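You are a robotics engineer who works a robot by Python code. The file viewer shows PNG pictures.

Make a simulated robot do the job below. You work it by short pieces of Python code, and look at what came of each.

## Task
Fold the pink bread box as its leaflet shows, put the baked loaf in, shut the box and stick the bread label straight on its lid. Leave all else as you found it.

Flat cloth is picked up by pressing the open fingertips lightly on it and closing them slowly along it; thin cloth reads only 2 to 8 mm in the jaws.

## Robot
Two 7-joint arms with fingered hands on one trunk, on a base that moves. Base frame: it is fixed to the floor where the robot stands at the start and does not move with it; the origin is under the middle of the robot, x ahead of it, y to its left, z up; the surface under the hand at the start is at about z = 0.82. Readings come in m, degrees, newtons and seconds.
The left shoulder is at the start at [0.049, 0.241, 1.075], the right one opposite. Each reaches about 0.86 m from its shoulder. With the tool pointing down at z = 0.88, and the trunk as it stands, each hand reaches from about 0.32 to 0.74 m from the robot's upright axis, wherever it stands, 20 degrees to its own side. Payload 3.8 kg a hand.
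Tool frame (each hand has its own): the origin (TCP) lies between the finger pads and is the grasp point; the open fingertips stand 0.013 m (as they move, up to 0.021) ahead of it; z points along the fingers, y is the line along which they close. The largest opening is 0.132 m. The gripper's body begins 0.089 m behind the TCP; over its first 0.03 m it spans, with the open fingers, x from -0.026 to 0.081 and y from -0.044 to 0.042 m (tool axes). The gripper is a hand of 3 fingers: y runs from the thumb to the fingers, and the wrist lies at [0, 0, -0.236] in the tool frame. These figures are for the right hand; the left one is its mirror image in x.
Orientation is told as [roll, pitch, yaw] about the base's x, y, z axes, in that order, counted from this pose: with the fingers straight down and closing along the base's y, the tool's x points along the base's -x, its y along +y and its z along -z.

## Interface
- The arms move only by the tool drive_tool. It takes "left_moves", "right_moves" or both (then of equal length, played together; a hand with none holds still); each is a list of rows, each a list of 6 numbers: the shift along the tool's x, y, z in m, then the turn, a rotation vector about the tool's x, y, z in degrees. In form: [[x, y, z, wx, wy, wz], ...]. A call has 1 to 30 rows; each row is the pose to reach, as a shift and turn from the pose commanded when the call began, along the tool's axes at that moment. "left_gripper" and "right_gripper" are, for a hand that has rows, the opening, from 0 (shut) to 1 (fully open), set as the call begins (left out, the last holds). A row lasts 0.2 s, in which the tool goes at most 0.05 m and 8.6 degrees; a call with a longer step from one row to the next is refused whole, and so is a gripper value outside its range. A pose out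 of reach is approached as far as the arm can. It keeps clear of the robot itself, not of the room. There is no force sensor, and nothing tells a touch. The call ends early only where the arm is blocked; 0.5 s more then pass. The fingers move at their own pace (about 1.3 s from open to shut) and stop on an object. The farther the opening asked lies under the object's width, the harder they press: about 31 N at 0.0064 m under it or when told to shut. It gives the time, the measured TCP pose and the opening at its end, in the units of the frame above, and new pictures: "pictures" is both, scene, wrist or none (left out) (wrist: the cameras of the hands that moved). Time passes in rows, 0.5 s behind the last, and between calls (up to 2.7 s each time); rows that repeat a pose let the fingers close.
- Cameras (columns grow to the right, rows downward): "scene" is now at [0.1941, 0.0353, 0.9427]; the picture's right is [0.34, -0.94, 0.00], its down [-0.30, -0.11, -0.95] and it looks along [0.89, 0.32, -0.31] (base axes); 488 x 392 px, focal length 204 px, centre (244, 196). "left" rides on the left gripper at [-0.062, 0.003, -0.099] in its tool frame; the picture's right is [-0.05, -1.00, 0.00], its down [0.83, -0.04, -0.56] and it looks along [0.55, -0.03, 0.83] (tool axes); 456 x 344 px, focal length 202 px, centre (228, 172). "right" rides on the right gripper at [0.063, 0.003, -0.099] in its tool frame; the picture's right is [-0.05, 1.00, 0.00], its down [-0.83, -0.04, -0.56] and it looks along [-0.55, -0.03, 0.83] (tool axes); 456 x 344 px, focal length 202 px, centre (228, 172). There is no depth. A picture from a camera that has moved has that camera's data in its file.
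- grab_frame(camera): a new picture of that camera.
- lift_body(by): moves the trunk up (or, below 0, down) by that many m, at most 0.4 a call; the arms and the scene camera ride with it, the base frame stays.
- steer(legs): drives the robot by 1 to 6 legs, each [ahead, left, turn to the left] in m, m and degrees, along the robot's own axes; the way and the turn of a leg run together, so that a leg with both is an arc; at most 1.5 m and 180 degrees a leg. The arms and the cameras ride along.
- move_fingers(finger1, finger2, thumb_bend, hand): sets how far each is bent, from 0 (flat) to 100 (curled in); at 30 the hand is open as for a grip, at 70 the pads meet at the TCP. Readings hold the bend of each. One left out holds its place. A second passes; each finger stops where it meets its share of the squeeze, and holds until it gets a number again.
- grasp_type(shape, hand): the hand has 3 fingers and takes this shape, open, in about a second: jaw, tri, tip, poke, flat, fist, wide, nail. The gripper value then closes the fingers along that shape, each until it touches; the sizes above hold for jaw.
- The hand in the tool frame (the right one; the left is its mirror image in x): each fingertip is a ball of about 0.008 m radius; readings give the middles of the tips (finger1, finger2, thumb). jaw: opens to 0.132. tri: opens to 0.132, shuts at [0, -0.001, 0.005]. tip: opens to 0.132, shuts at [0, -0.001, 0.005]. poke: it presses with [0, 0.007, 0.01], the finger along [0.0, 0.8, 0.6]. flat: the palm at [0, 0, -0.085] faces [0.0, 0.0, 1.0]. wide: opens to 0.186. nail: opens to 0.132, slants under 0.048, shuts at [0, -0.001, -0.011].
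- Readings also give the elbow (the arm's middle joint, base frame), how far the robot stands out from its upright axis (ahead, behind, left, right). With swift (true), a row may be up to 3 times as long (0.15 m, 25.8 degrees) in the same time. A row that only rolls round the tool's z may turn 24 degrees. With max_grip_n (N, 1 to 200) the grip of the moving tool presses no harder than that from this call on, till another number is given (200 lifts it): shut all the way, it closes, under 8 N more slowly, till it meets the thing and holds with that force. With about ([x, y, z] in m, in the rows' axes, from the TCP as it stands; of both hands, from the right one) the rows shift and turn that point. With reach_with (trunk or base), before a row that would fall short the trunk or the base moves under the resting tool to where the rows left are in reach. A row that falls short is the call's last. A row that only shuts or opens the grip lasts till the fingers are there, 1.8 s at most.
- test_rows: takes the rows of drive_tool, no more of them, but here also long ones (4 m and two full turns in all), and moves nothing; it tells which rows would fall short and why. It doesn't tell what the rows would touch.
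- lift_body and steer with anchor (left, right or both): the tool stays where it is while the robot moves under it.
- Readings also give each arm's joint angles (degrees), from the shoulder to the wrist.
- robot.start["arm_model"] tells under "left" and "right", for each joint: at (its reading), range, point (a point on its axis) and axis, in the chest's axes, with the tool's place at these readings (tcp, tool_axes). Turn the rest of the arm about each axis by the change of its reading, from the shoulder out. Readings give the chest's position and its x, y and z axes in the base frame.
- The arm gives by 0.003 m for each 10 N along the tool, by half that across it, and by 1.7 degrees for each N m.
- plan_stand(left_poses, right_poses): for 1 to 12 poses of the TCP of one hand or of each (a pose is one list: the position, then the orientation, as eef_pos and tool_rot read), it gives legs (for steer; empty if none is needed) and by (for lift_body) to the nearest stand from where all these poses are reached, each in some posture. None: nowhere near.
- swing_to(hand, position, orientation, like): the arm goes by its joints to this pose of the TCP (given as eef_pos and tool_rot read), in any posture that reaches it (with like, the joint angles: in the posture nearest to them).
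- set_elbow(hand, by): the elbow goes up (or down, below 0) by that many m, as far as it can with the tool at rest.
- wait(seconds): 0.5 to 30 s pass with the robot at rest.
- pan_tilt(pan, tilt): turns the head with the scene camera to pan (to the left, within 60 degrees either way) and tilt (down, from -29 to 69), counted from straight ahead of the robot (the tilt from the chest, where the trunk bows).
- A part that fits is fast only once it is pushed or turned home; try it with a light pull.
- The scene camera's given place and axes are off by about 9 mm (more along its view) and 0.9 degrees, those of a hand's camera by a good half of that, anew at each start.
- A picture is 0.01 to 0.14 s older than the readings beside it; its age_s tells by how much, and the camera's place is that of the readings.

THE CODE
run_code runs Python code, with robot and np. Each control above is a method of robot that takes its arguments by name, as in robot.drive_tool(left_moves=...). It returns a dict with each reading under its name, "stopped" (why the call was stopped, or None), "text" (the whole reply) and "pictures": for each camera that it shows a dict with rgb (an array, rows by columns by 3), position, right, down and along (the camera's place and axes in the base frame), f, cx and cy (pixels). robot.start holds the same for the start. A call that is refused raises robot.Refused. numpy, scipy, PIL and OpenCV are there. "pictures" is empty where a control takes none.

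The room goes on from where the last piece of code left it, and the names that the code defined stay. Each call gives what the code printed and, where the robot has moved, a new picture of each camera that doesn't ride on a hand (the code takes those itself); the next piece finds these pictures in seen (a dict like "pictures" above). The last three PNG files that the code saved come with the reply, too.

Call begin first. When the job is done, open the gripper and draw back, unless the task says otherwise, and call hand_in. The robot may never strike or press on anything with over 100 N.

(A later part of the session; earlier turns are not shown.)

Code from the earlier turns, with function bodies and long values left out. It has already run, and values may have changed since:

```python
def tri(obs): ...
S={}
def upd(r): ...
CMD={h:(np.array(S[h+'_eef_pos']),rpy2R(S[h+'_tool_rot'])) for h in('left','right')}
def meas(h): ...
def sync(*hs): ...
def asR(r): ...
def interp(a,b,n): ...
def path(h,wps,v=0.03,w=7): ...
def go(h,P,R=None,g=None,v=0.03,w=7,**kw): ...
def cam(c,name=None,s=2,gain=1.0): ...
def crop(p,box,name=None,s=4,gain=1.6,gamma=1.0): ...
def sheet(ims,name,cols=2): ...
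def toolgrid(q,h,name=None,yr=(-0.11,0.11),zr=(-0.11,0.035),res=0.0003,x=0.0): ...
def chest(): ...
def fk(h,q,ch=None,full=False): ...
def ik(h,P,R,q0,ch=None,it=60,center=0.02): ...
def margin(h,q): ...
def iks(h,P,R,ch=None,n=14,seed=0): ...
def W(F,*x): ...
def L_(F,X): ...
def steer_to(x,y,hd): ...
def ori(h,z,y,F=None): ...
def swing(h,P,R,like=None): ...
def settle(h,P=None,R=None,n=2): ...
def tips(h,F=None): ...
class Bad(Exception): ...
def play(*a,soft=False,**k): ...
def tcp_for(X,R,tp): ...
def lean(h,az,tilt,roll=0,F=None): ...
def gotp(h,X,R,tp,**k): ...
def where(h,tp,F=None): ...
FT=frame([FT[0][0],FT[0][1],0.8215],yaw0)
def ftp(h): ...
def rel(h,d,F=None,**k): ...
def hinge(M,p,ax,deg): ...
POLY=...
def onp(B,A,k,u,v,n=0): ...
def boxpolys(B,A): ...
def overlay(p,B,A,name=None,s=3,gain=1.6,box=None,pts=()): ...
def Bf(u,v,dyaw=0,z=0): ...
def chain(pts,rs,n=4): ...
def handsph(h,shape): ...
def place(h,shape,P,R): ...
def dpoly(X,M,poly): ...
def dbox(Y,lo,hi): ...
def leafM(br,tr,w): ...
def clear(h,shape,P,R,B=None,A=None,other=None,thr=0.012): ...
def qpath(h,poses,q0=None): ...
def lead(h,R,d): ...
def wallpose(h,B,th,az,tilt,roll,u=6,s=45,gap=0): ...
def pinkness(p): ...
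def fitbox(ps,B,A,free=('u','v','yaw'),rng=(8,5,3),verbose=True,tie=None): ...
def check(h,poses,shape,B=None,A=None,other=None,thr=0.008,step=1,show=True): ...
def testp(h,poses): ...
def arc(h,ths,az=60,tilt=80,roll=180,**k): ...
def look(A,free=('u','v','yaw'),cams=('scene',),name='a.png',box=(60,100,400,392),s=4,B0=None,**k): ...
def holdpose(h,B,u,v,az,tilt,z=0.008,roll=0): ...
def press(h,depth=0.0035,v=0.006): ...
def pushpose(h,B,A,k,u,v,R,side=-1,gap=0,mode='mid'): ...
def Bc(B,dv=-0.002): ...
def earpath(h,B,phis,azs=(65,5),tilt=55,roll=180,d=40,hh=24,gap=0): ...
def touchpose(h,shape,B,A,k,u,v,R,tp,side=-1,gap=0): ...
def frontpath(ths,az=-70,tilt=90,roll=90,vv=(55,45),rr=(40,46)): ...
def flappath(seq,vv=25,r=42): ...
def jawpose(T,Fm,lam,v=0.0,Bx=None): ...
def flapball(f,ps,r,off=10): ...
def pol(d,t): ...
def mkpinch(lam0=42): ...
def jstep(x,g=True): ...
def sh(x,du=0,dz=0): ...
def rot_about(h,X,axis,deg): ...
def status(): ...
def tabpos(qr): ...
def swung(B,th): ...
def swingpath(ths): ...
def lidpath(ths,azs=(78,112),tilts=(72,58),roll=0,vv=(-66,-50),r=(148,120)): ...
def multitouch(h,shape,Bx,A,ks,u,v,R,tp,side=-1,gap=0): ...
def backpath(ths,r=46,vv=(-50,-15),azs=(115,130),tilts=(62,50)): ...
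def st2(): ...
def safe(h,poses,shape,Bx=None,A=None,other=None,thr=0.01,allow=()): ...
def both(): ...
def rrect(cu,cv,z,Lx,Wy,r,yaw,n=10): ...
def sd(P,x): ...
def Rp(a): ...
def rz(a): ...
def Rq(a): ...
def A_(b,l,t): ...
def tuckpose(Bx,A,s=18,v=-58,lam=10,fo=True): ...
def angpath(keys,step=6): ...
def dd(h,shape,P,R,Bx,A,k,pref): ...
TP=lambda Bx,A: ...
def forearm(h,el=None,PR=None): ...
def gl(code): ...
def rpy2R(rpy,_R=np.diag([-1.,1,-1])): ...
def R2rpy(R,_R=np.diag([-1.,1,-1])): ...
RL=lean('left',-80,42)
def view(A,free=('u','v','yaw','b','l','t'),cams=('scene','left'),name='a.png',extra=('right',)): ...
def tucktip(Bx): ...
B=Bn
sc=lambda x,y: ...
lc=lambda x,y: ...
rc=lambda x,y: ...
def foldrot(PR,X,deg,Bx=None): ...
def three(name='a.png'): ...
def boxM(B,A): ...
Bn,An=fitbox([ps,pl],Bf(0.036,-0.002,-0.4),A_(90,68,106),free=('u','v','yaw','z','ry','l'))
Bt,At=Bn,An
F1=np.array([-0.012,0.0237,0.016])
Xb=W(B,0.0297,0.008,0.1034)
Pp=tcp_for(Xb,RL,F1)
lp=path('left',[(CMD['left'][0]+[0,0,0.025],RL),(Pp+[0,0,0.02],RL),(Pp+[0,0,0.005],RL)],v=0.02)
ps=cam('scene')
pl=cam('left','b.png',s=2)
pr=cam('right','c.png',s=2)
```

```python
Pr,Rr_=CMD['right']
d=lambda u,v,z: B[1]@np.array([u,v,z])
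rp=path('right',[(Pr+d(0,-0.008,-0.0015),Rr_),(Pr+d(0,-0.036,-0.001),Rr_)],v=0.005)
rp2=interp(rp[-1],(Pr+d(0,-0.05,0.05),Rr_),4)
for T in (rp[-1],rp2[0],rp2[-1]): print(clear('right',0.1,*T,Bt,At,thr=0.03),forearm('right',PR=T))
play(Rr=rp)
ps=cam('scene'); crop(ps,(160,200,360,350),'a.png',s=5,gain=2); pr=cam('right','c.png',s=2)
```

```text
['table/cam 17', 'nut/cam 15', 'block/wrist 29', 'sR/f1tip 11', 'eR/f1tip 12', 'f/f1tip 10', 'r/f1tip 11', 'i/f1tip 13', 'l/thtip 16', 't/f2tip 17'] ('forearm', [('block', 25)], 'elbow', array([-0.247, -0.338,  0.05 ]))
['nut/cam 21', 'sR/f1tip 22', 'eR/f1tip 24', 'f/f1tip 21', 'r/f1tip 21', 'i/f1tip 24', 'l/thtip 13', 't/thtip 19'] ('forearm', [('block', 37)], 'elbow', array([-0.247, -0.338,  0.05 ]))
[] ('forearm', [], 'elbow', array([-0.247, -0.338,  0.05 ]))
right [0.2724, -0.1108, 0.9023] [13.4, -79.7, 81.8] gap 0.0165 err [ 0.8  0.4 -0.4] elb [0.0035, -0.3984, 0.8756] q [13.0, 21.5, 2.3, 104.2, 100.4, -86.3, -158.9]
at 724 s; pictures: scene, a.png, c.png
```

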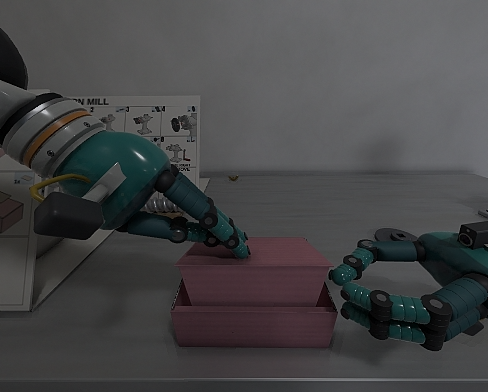

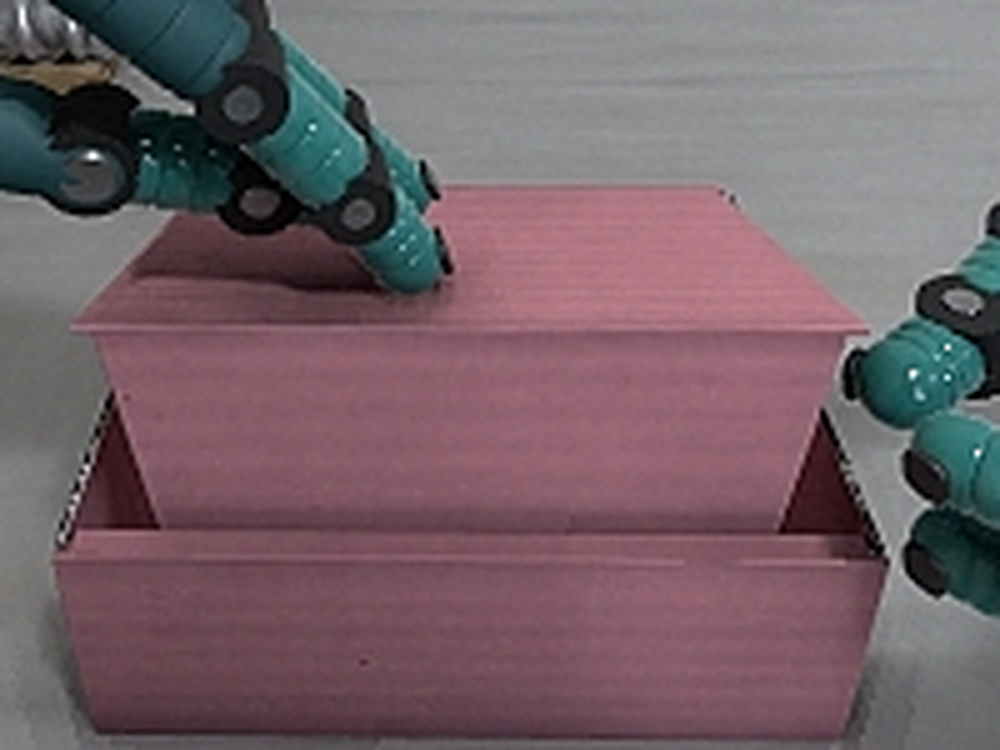

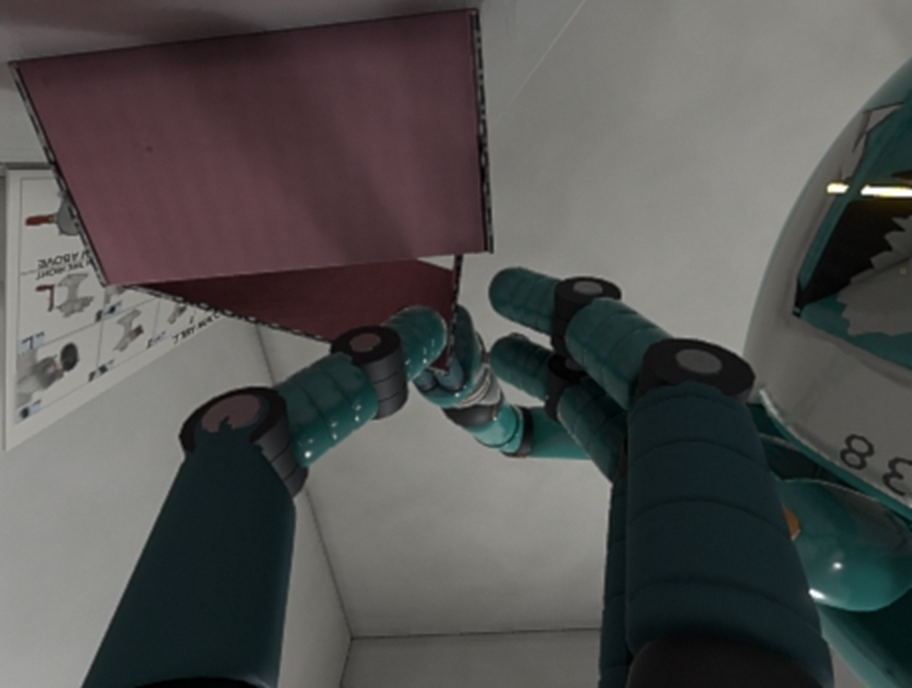

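```python
Rv=lean('right',90,62,roll=-90)
print((FT[1].T@Rv).round(2))
play(Rr=rp2)
Hl=W(B,0.114,0,0.059)
Xb=tips('left')[0]; sync('left')
def arcpts(Xb,degs): return [(tcp_for(foldrot((Xb,RL),Hl,a)[0],RL,F1),RL) for a in degs]
lp=arcpts(Xb,np.arange(1.5,18.1,1.5))
print(testp('left',lp))
play(L=lp); print([(L_(B,x)*1000).round(1) for x in tips('left')])
ps=cam('scene'); crop(ps,(160,200,360,350),'a.png',s=5,gain=2); pl=cam('left','b.png',s=2); pr=cam('right','c.png',s=2)
```

```text
[[-0.   -1.    0.  ]
 [-0.47  0.    0.88]
 [-0.88  0.   -0.47]]
right [0.2729, -0.126, 0.9531] [13.5, -79.8, 81.6] gap 0.0171 err [ 0.1 -0.9 -0.6] elb [0.022, -0.4115, 0.8882] q [14.9, 24.6, 5.6, 110.1, 103.8, -87.0, -150.4]
every row is in reach
left [0.281, 0.026, 0.8906] [42.1, 0.3, -164.2] gap 0.0 err [ 2.1 -0.8  1.1] elb [0.1802, 0.3268, 1.3192] q [119.6, 48.7, -139.7, 122.2, 108.9, 11.1, -16.9]
[array([23.5,  8. , 72.4]), array([46.7, 12.3, 72.9]), array([32.5, 21.4, 82.1])]
at 728 s; pictures: scene, a.png, b.png, c.png
```

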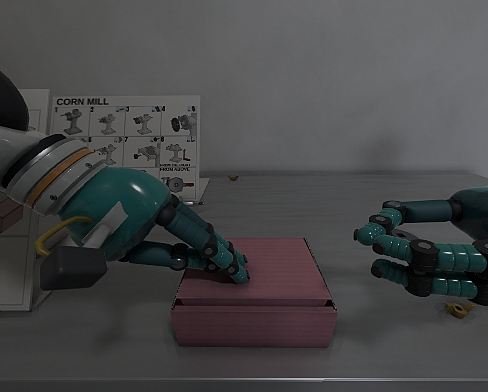

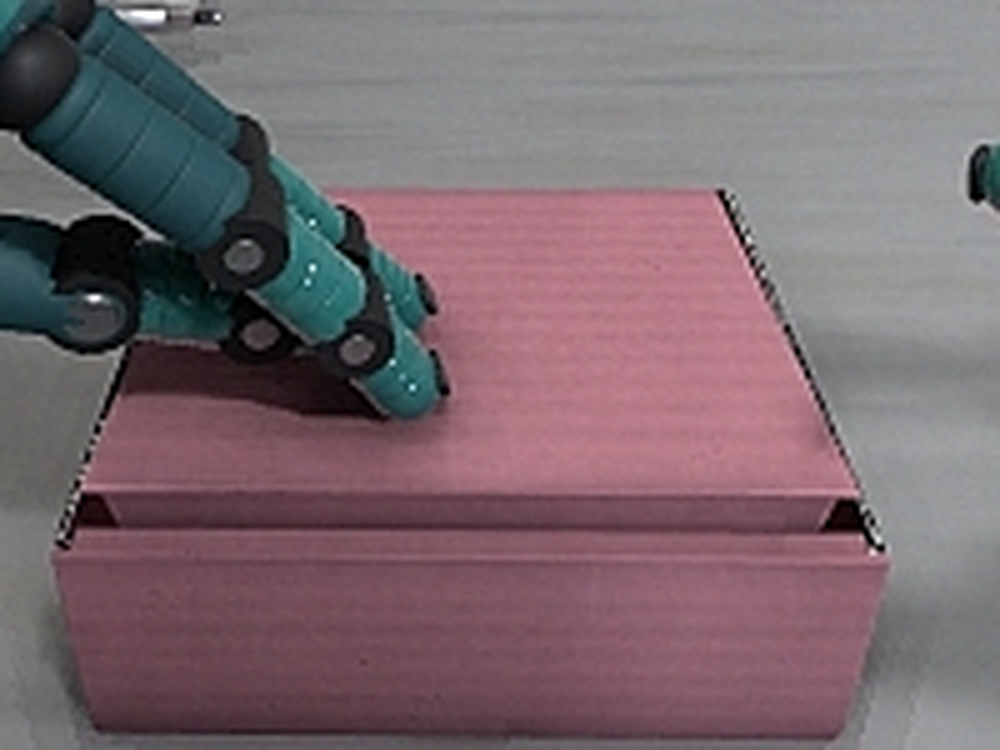

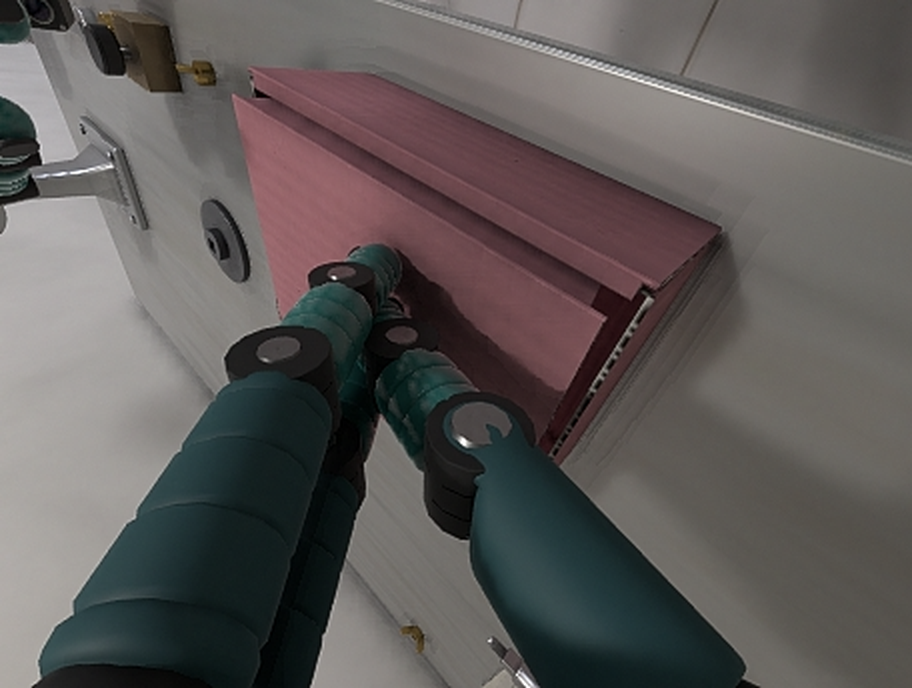

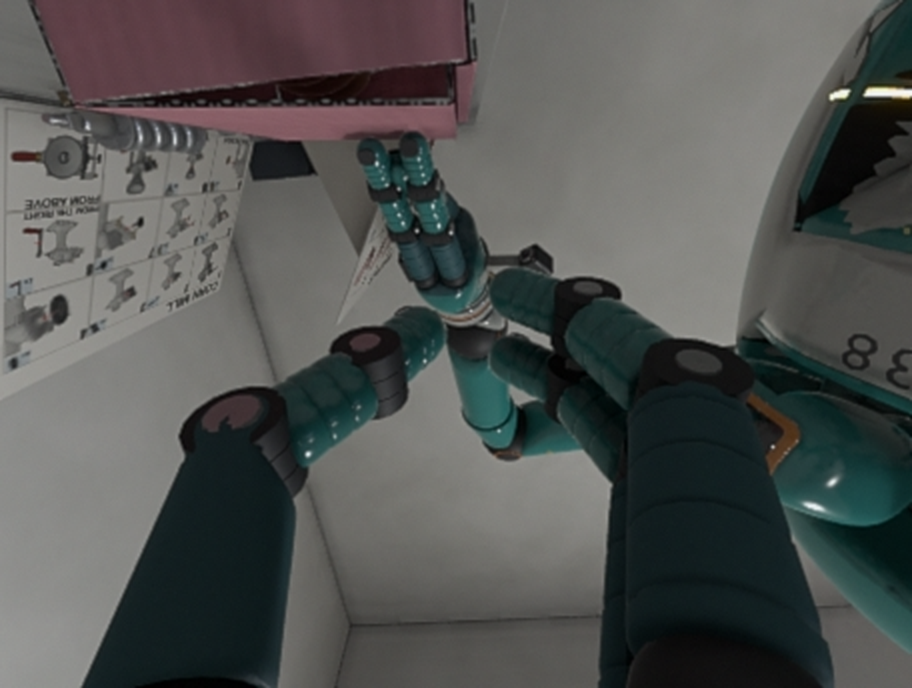

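```python
Xb=tips('left')[0]; sync('left')
lp=[(CMD['left'][0]+np.array([0,0,-z])+d(-0.001,0,0),RL) for z in (0.0015,0.003,0.0045,0.006)]
play(L=lp); settle('left'); print([(L_(B,x)*1000).round(1) for x in tips('left')],S['left_bend'])
ps=cam('scene'); crop(ps,(160,200,360,350),'a.png',s=5,gain=2); pl=cam('left','b.png',s=2); pr=cam('right')
crop(pr,(0,0,260,130),'c.png',s=4,gain=1.8)
```

```text
left [0.2798, 0.0258, 0.8829] [42.1, 0.3, -164.3] gap 0.0 err [-0.2 -0.1 -1.7] elb [0.1839, 0.3196, 1.318] q [119.1, 47.3, -140.3, 121.5, 109.8, 12.4, -17.6]
[array([22.4,  7.3, 67.4]), array([45.6, 11.6, 67.7]), array([31.4, 20.7, 77.1])] [57.0, 55.0, 16.0]
at 731 s; pictures: scene, a.png, b.png, c.png
```

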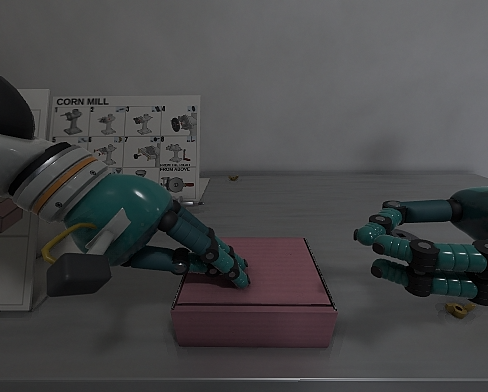

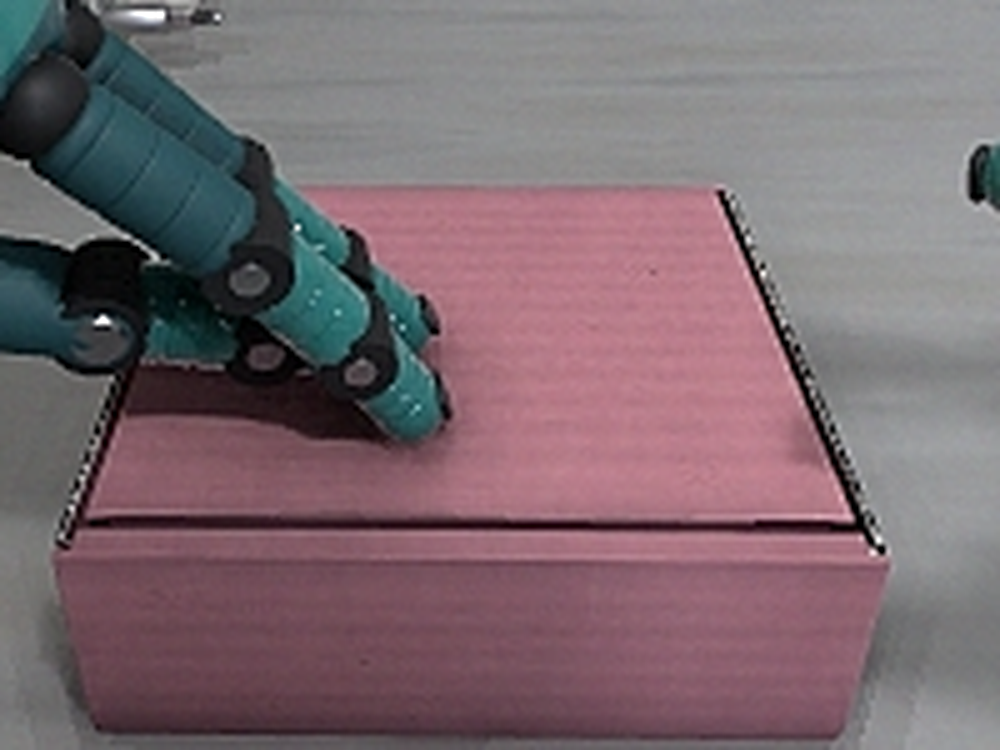

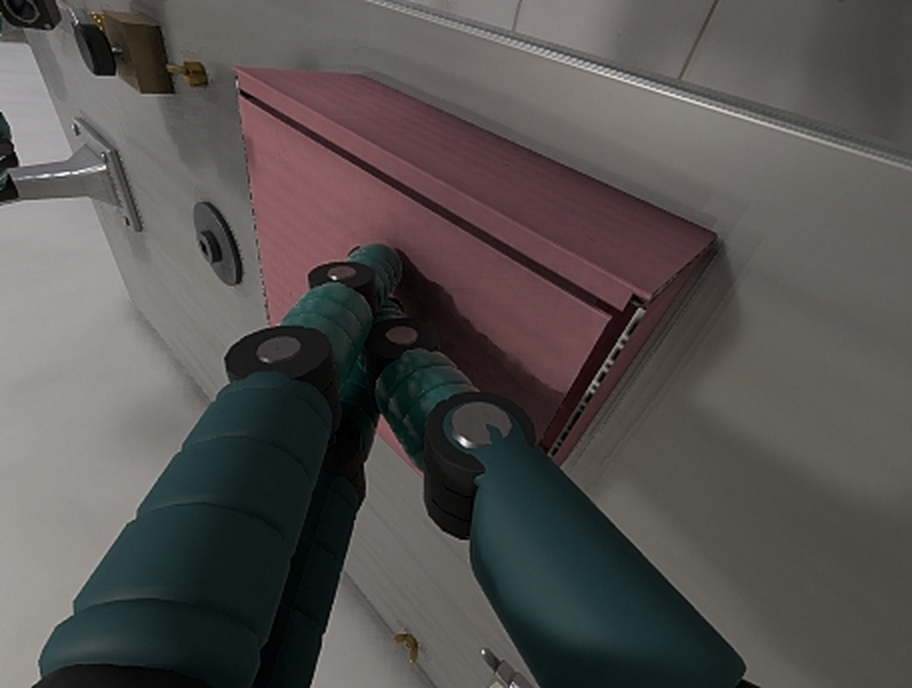

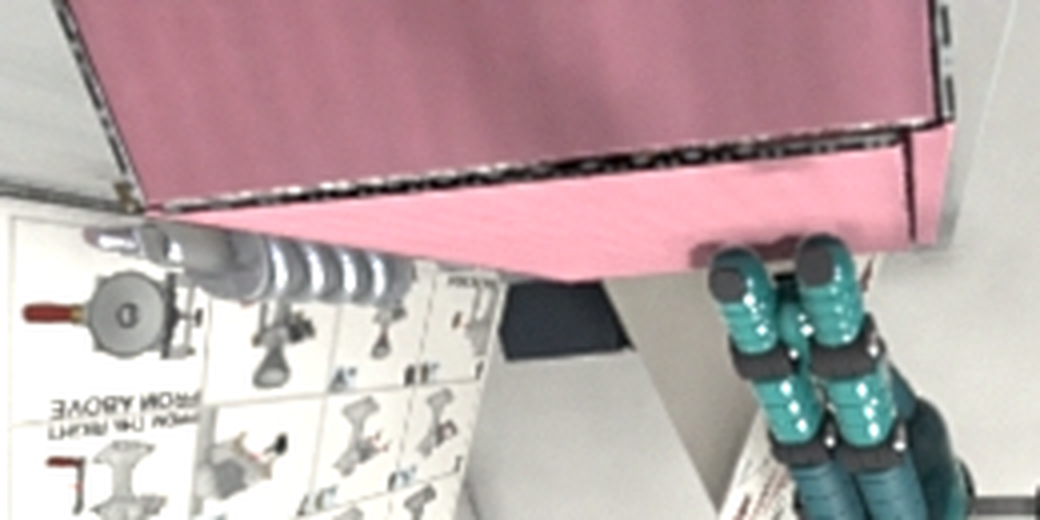

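```python
go('left',CMD['left'][0]+np.array([0,0,-0.002]),RL,v=0.001); settle('left'); print([(L_(B,x)*1000).round(1) for x in tips('left')],S['left_bend'])
upd(robot.wait(seconds=5))
pr0=cam('right'); ps0=cam('scene')
go('left',CMD['left'][0]+np.array([0,0,0.007]),RL,v=0.001); settle('left'); print([(L_(B,x)*1000).round(1) for x in tips('left')],S['left_bend'])
ps=cam('scene'); pr=cam('right')
sheet([crop(p,(160,220,360,350),None,s=4,gain=2) for p in (ps0,ps)],'a.png',cols=2)
sheet([crop(p,(0,0,260,100),None,s=4,gain=1.5) for p in (pr0,pr)],'c.png',cols=1)
```

```text
left [0.2791, 0.0273, 0.8819] [41.9, -0.2, -164.2] gap 0.0 err [-0.9  1.4 -0.7] elb [0.1798, 0.324, 1.3127] q [118.1, 48.2, -139.5, 121.4, 108.2, 11.3, -16.6]
[array([22.1,  7.3, 65. ]), array([46. , 11.2, 65.7]), array([31.2, 20.6, 74.9])] [57.0, 55.0, 16.0]
left [0.2795, 0.0235, 0.8897] [41.5, 0.0, -164.3] gap 0.0 err [-0.5 -2.4  0.1] elb [0.1764, 0.3257, 1.3211] q [119.6, 48.5, -139.0, 121.9, 108.6, 10.0, -15.9]
[array([23. ,  8.2, 72.2]), array([46.9, 11.9, 73.1]), array([32.1, 21.5, 82. ])] [57.0, 55.0, 16.0]
at 742 s; pictures: scene, a.png, c.png
```

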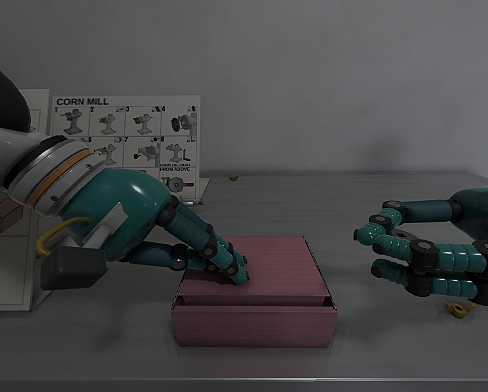

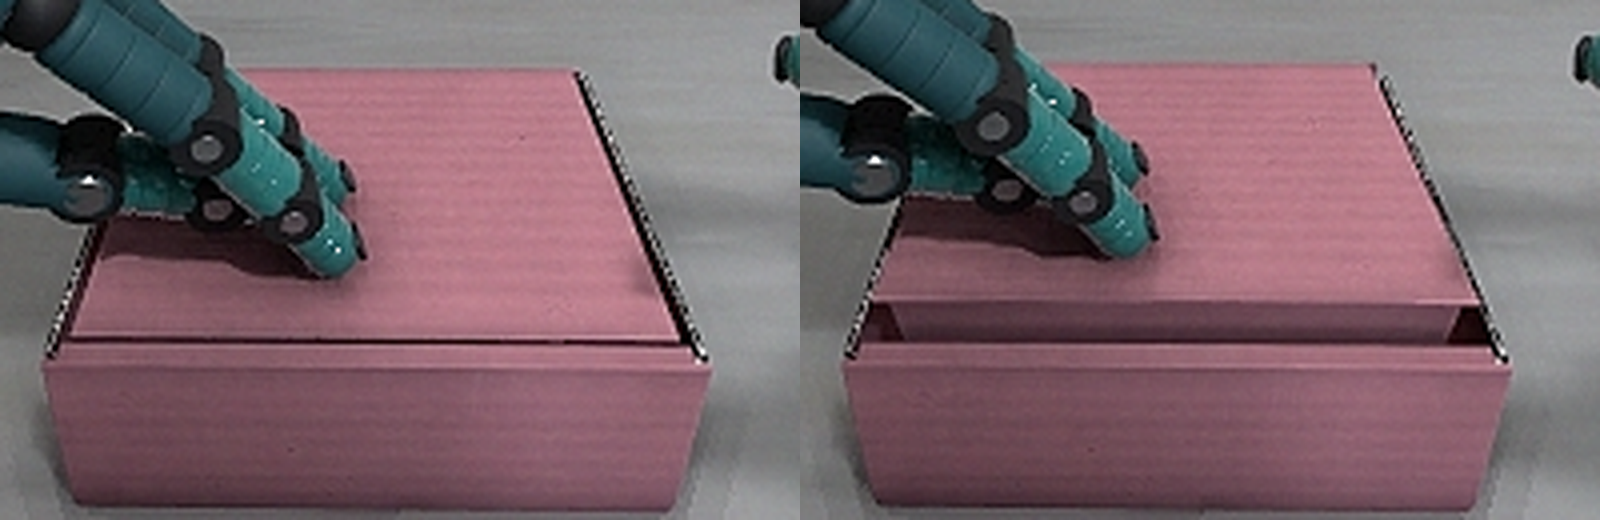

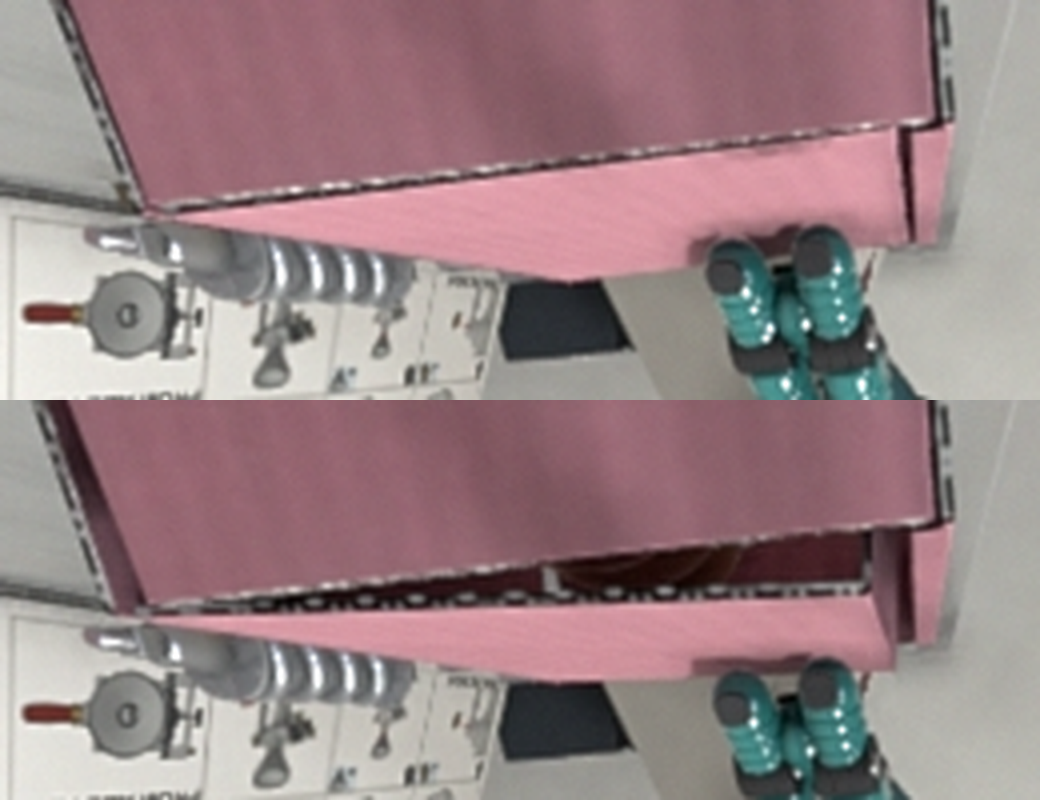

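```python
ims=[];ims2=[]
for k in range(3):
    go('left',CMD['left'][0]+np.array([0,0,0.005]),RL,v=0.0012,quiet=True); upd(robot.wait(seconds=0.5)); print([(L_(B,x)*1000).round(1) for x in tips('left')])
    ps=cam('scene'); pr=cam('right')
    ims.append(crop(ps,(160,220,360,350),None,s=3,gain=2)); ims2.append(crop(pr,(0,0,260,100),None,s=4,gain=1.5))
sheet(ims,'a.png',cols=3); sheet(ims2,'c.png',cols=1)
```

```text
[array([23.7,  9. , 77.8]), array([47.6, 12.7, 78.8]), array([32.8, 22.3, 87.6])]
[array([22.4,  7.8, 83.2]), array([46.3, 11.5, 84.2]), array([31.5, 21.1, 93. ])]
[array([23.1,  8.4, 87.5]), array([47.1, 12. , 88.5]), array([32.2, 21.7, 97.3])]
at 748 s; pictures: scene, a.png, c.png
```

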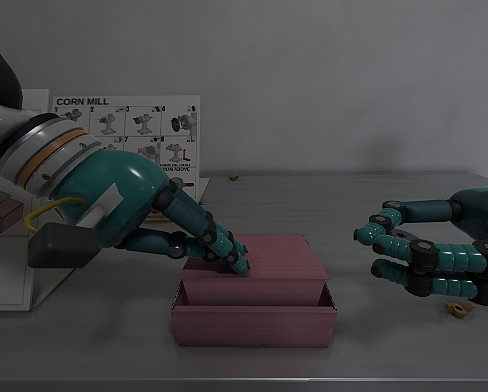

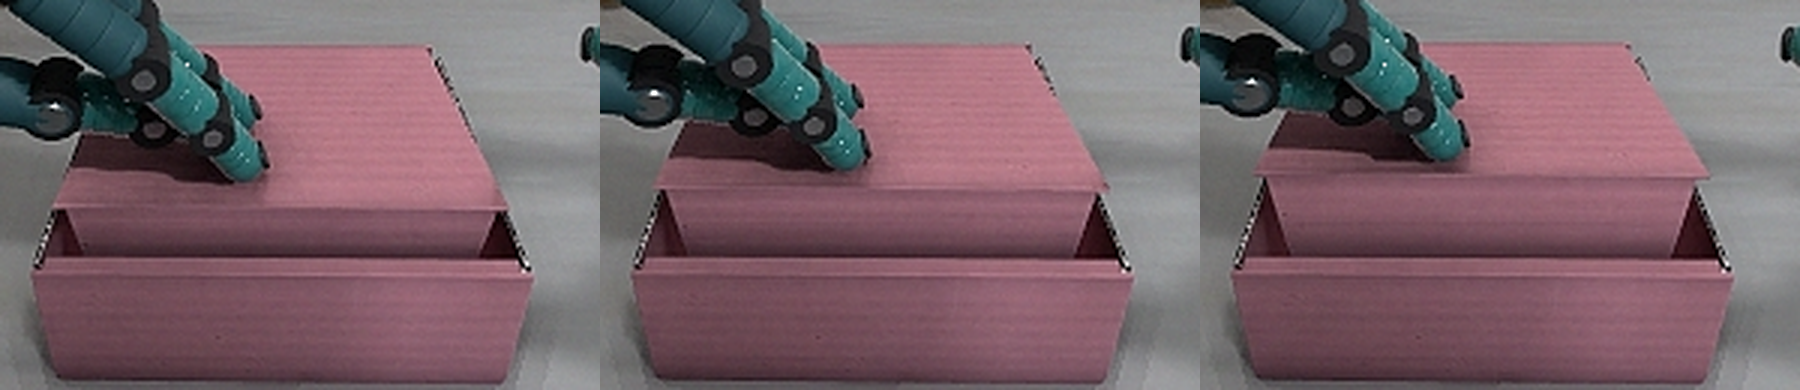

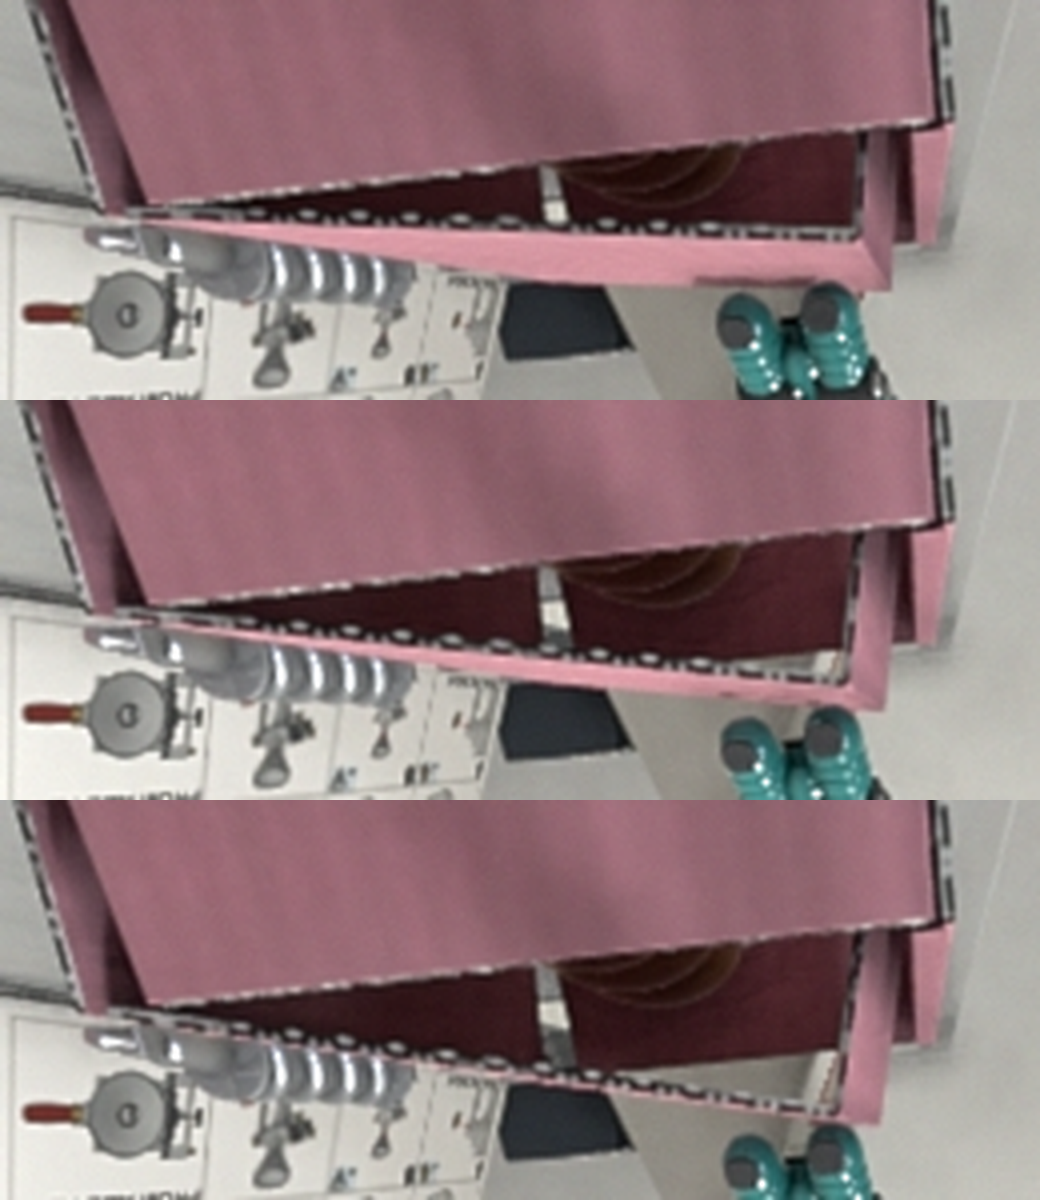

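```python
Xb=L_(B,tips('left')[0]); sync('left')
wp=[(tcp_for(W(B,0.019,0.008,0.075),RL,F1),RL),(tcp_for(W(B,0.018,0.008,0.0675),RL,F1),RL)]
play(L=path('left',wp,v=0.002)); settle('left'); print([(L_(B,x)*1000).round(1) for x in tips('left')],S['left_bend'])
pr0=cam('right'); ps0=cam('scene')
go('left',tcp_for(W(B,0.018,0.008,0.0625),RL,F1),RL,v=0.001); settle('left'); print([(L_(B,x)*1000).round(1) for x in tips('left')],S['left_bend'])
ps=cam('scene'); pr=cam('right')
sheet([crop(p,(160,220,360,350),None,s=4,gain=2) for p in (ps0,ps)],'a.png',cols=2)
sheet([crop(p,(0,0,260,100),None,s=4,gain=1.5) for p in (pr0,pr)],'c.png',cols=1)
```

```text
left [0.2737, 0.0252, 0.8858] [42.1, -0.2, -164.6] gap 0.0 err [-2.2 -0.6  0.8] elb [0.182, 0.3279, 1.3162] q [118.9, 48.3, -139.9, 122.4, 108.4, 11.6, -16.9]
[array([18.2,  8.5, 68.6]), array([42.2, 12.1, 69.5]), array([27.3, 21.7, 78.5])] [57.0, 55.0, 16.0]
left [0.2759, 0.0263, 0.8826] [41.7, 0.4, -164.7] gap 0.0 err [0.  0.5 2.6] elb [0.1791, 0.3291, 1.3106] q [116.7, 48.6, -138.0, 121.6, 113.8, 10.1, -23.3]
[array([17.9,  8.5, 61.8]), array([41.2, 12.4, 61.4]), array([27.4, 20.9, 72.4])] [57.0, 55.0, 16.0]
at 756 s; pictures: scene, a.png, c.png
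```

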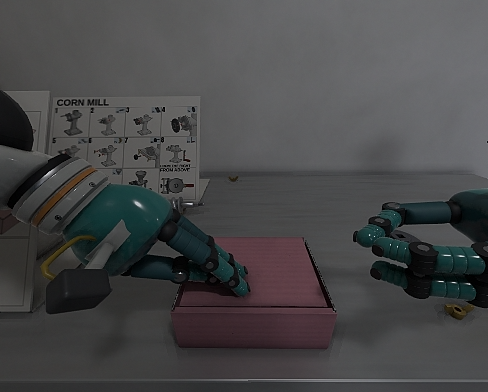

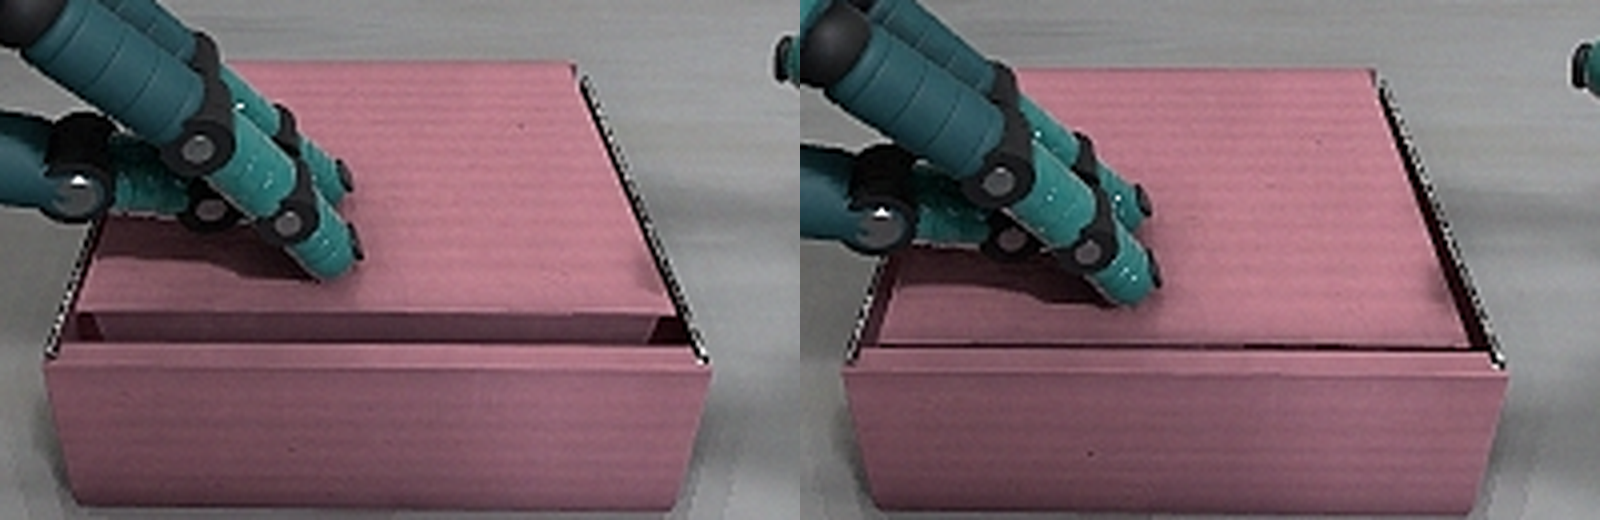

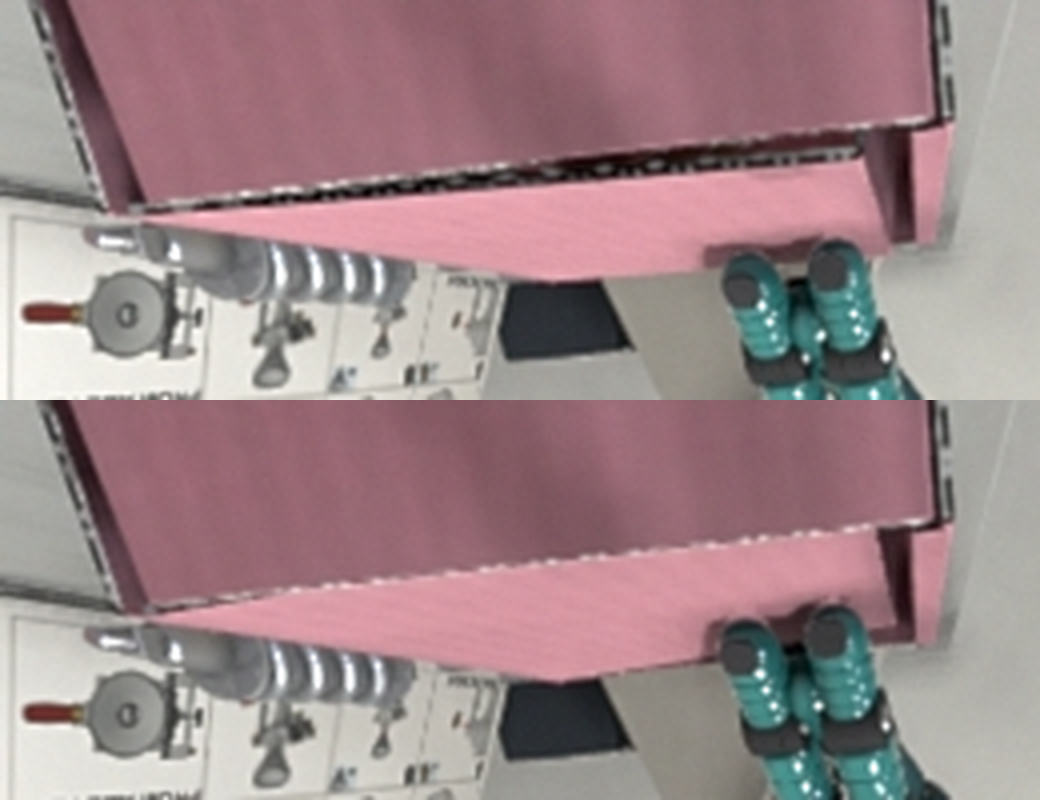

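```python
go('left',tcp_for(W(B,0.018,0.008,0.0665),RL,F1),RL,v=0.001,quiet=True)
ps=cam('scene'); pr=cam('right')
Bn,An=fitbox([ps,pr],Bf(0.034,-0.002,-0.5),A_(85,95,82),free=('u','v','yaw','b','l'))
Bk=Bn; Ak=An
Rs=ori('right',[0,0,-1],[-1,0,0],Bk)
print(S['right_bend'])
rp=path('right',[(W(Bk,0.04,-0.13,0.15),None),(W(Bk,0.056,-0.10,0.15),Rs)],v=0.02)
check('right',rp,0.1,Bk,Ak,other=('flat',*meas('left')),thr=0.03)
safe('right',rp,0.1,Bk,Ak,other=('flat',*meas('left')),thr=0.015)
play(Rr=rp); print(forearm('right'))
upd(robot.grasp_type(shape='wide',hand='right')); sync('right')
rp=path('right',[(W(Bk,0.056,-0.055,0.10),Rs)],v=0.015)
play(Rr=rp,rg=0.8); settle('right')
print([(L_(Bk,x)*1000).round(1) for x in tips('right')])
ps=cam('scene'); pr=cam('right')
sheet([overlay(p,Bk,Ak,None,s=2) for p in (ps,pr)],'a.png',cols=2)
```

```text
fit {'u': 32.8, 'v': -3.2, 'yaw': -0.4, 'b': 87.0, 'l': 91.0} med 0.5 {'floor': 34, 'sL': 24, 'eL': 5, 'f': 85, 'r': 31, 'b': 62, 'l': 92, 'sR': 29, 'eR': 7}
[62.0, 62.0, 70.0]
right n 15 ik err 0.0000 ang 0.0 margin 22 end q [ 101.   54.  -84.  111.   98.  -80. -103.]
right [0.32, -0.1105, 0.9697] [-0.4, 0.4, 95.2] gap 0.0168 err [ 1.3 -0.3 -1.8] elb [0.2531, -0.391, 1.1282] q [76.4, 45.2, -51.8, 111.1, 83.5, -105.3, -101.8]
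('forearm', [], 'elbow', array([-0.004, -0.377,  0.307]))
right [0.3126, -0.0635, 0.9237] [0.2, -0.2, 95.2] gap 0.1499 err [-2.   1.9  2.2] elb [0.2676, -0.3594, 1.1318] q [79.4, 40.0, -62.9, 107.1, 81.0, -96.2, -98.5]
[array([-26.8, -66.2,  99.3]), array([-28.1, -42.2,  99.7]), array([137.6, -53.7, 100.5])]
at 765 s; pictures: scene, a.png
```

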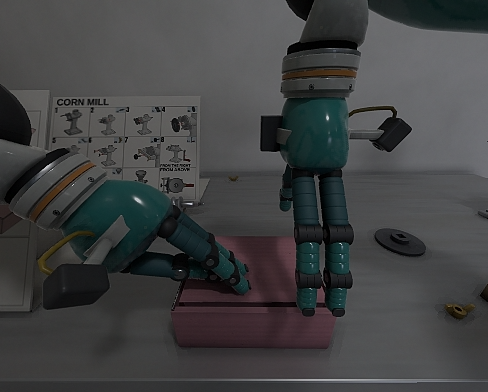

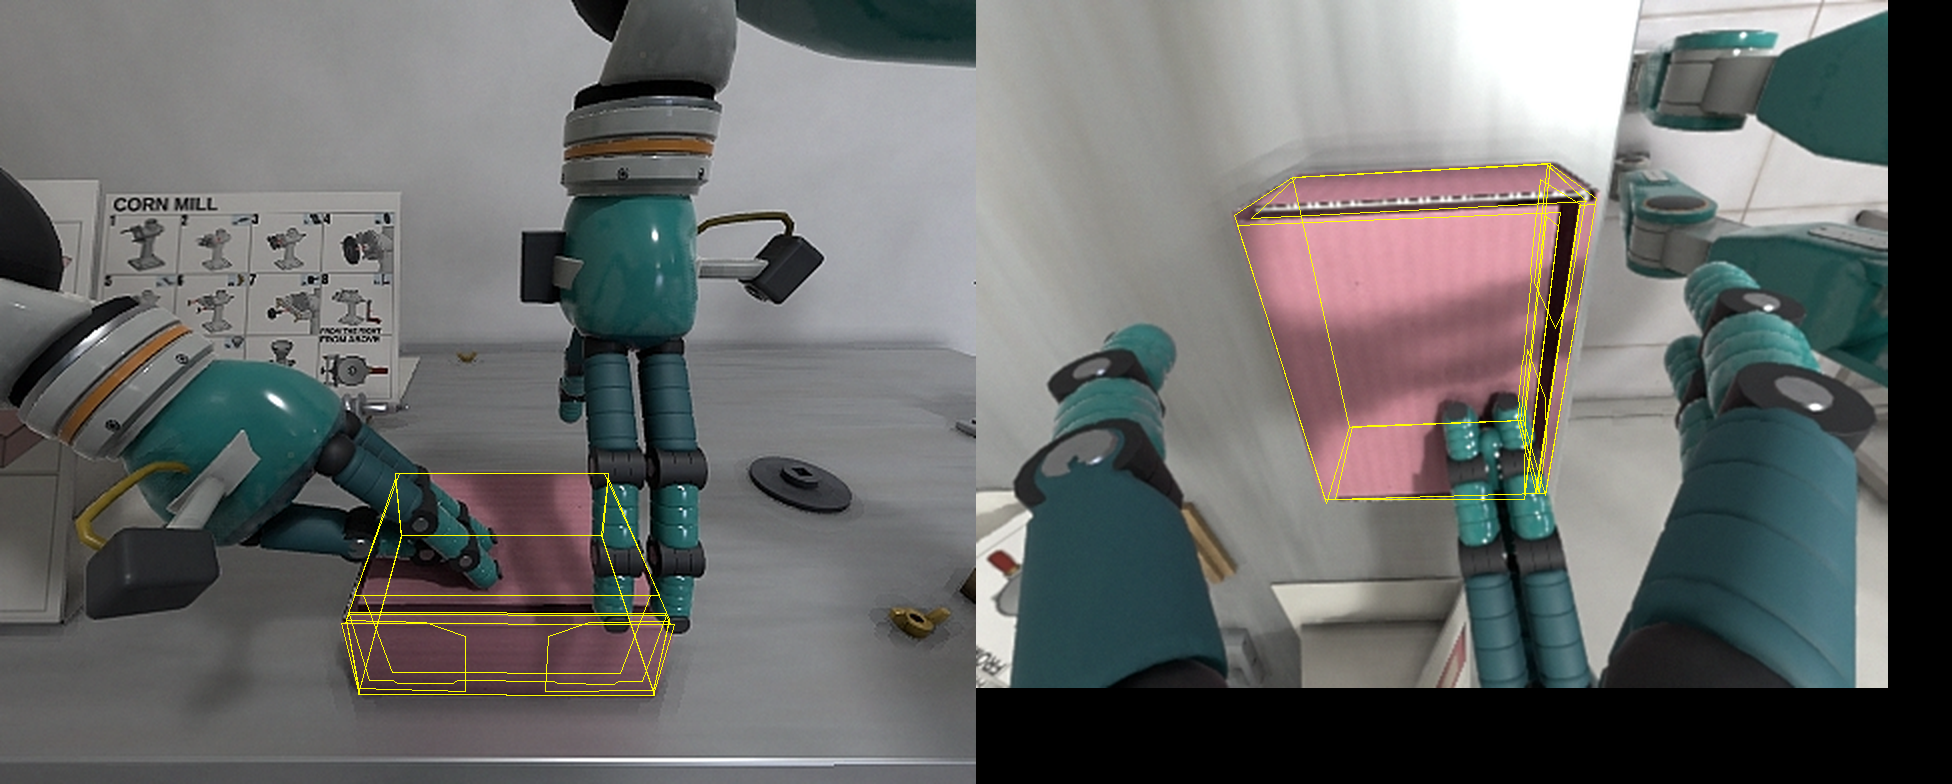

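```python
Ps=W(Bk,0.0548,-0.055,0.050)
go('right',Ps,Rs,v=0.01); settle('right')
print([(L_(Bk,x)*1000).round(1) for x in tips('right')])
play(Rr=[(Ps,Rs)]*12,rg=0.60,max_grip_n=3)
print([(L_(Bk,x)*1000).round(1) for x in tips('right')],[(L_(Bk,x)*1000).round(1) for x in tips('left')])
ps=cam('scene'); pr=cam('right','b.png',s=2); pl=cam('left','c.png',s=2)
crop(ps,(160,200,360,350),'a.png',s=5,gain=2)
```

```text
right [0.3127, -0.0628, 0.8714] [0.1, -0.2, 95.3] gap 0.1469 err [-0.7  2.7 -0.1] elb [0.2613, -0.3592, 1.1058] q [75.1, 38.4, -66.4, 104.8, 75.4, -91.9, -100.3]
[array([-28.6, -66.8,  48.7]), array([-29.8, -42.8,  49. ]), array([135.8, -54.5,  49.6])]
right [0.3115, -0.0655, 0.8707] [-0.2, 0.2, 95.2] gap 0.1229 err [-1.9  0.  -0.8] elb [0.2595, -0.3595, 1.1046] q [75.1, 38.4, -66.7, 105.2, 75.1, -92.2, -100.0]
[array([-10.8, -66.8,  43.6]), array([-10.1, -43.2,  42.7]), array([127.1, -54.8,  45.4])] [array([17. , 10.3, 63.4]), array([41.7, 13.2, 65.8]), array([27.8, 20.9, 74.4])]
at 772 s; pictures: scene, b.png, c.png, a.png
```

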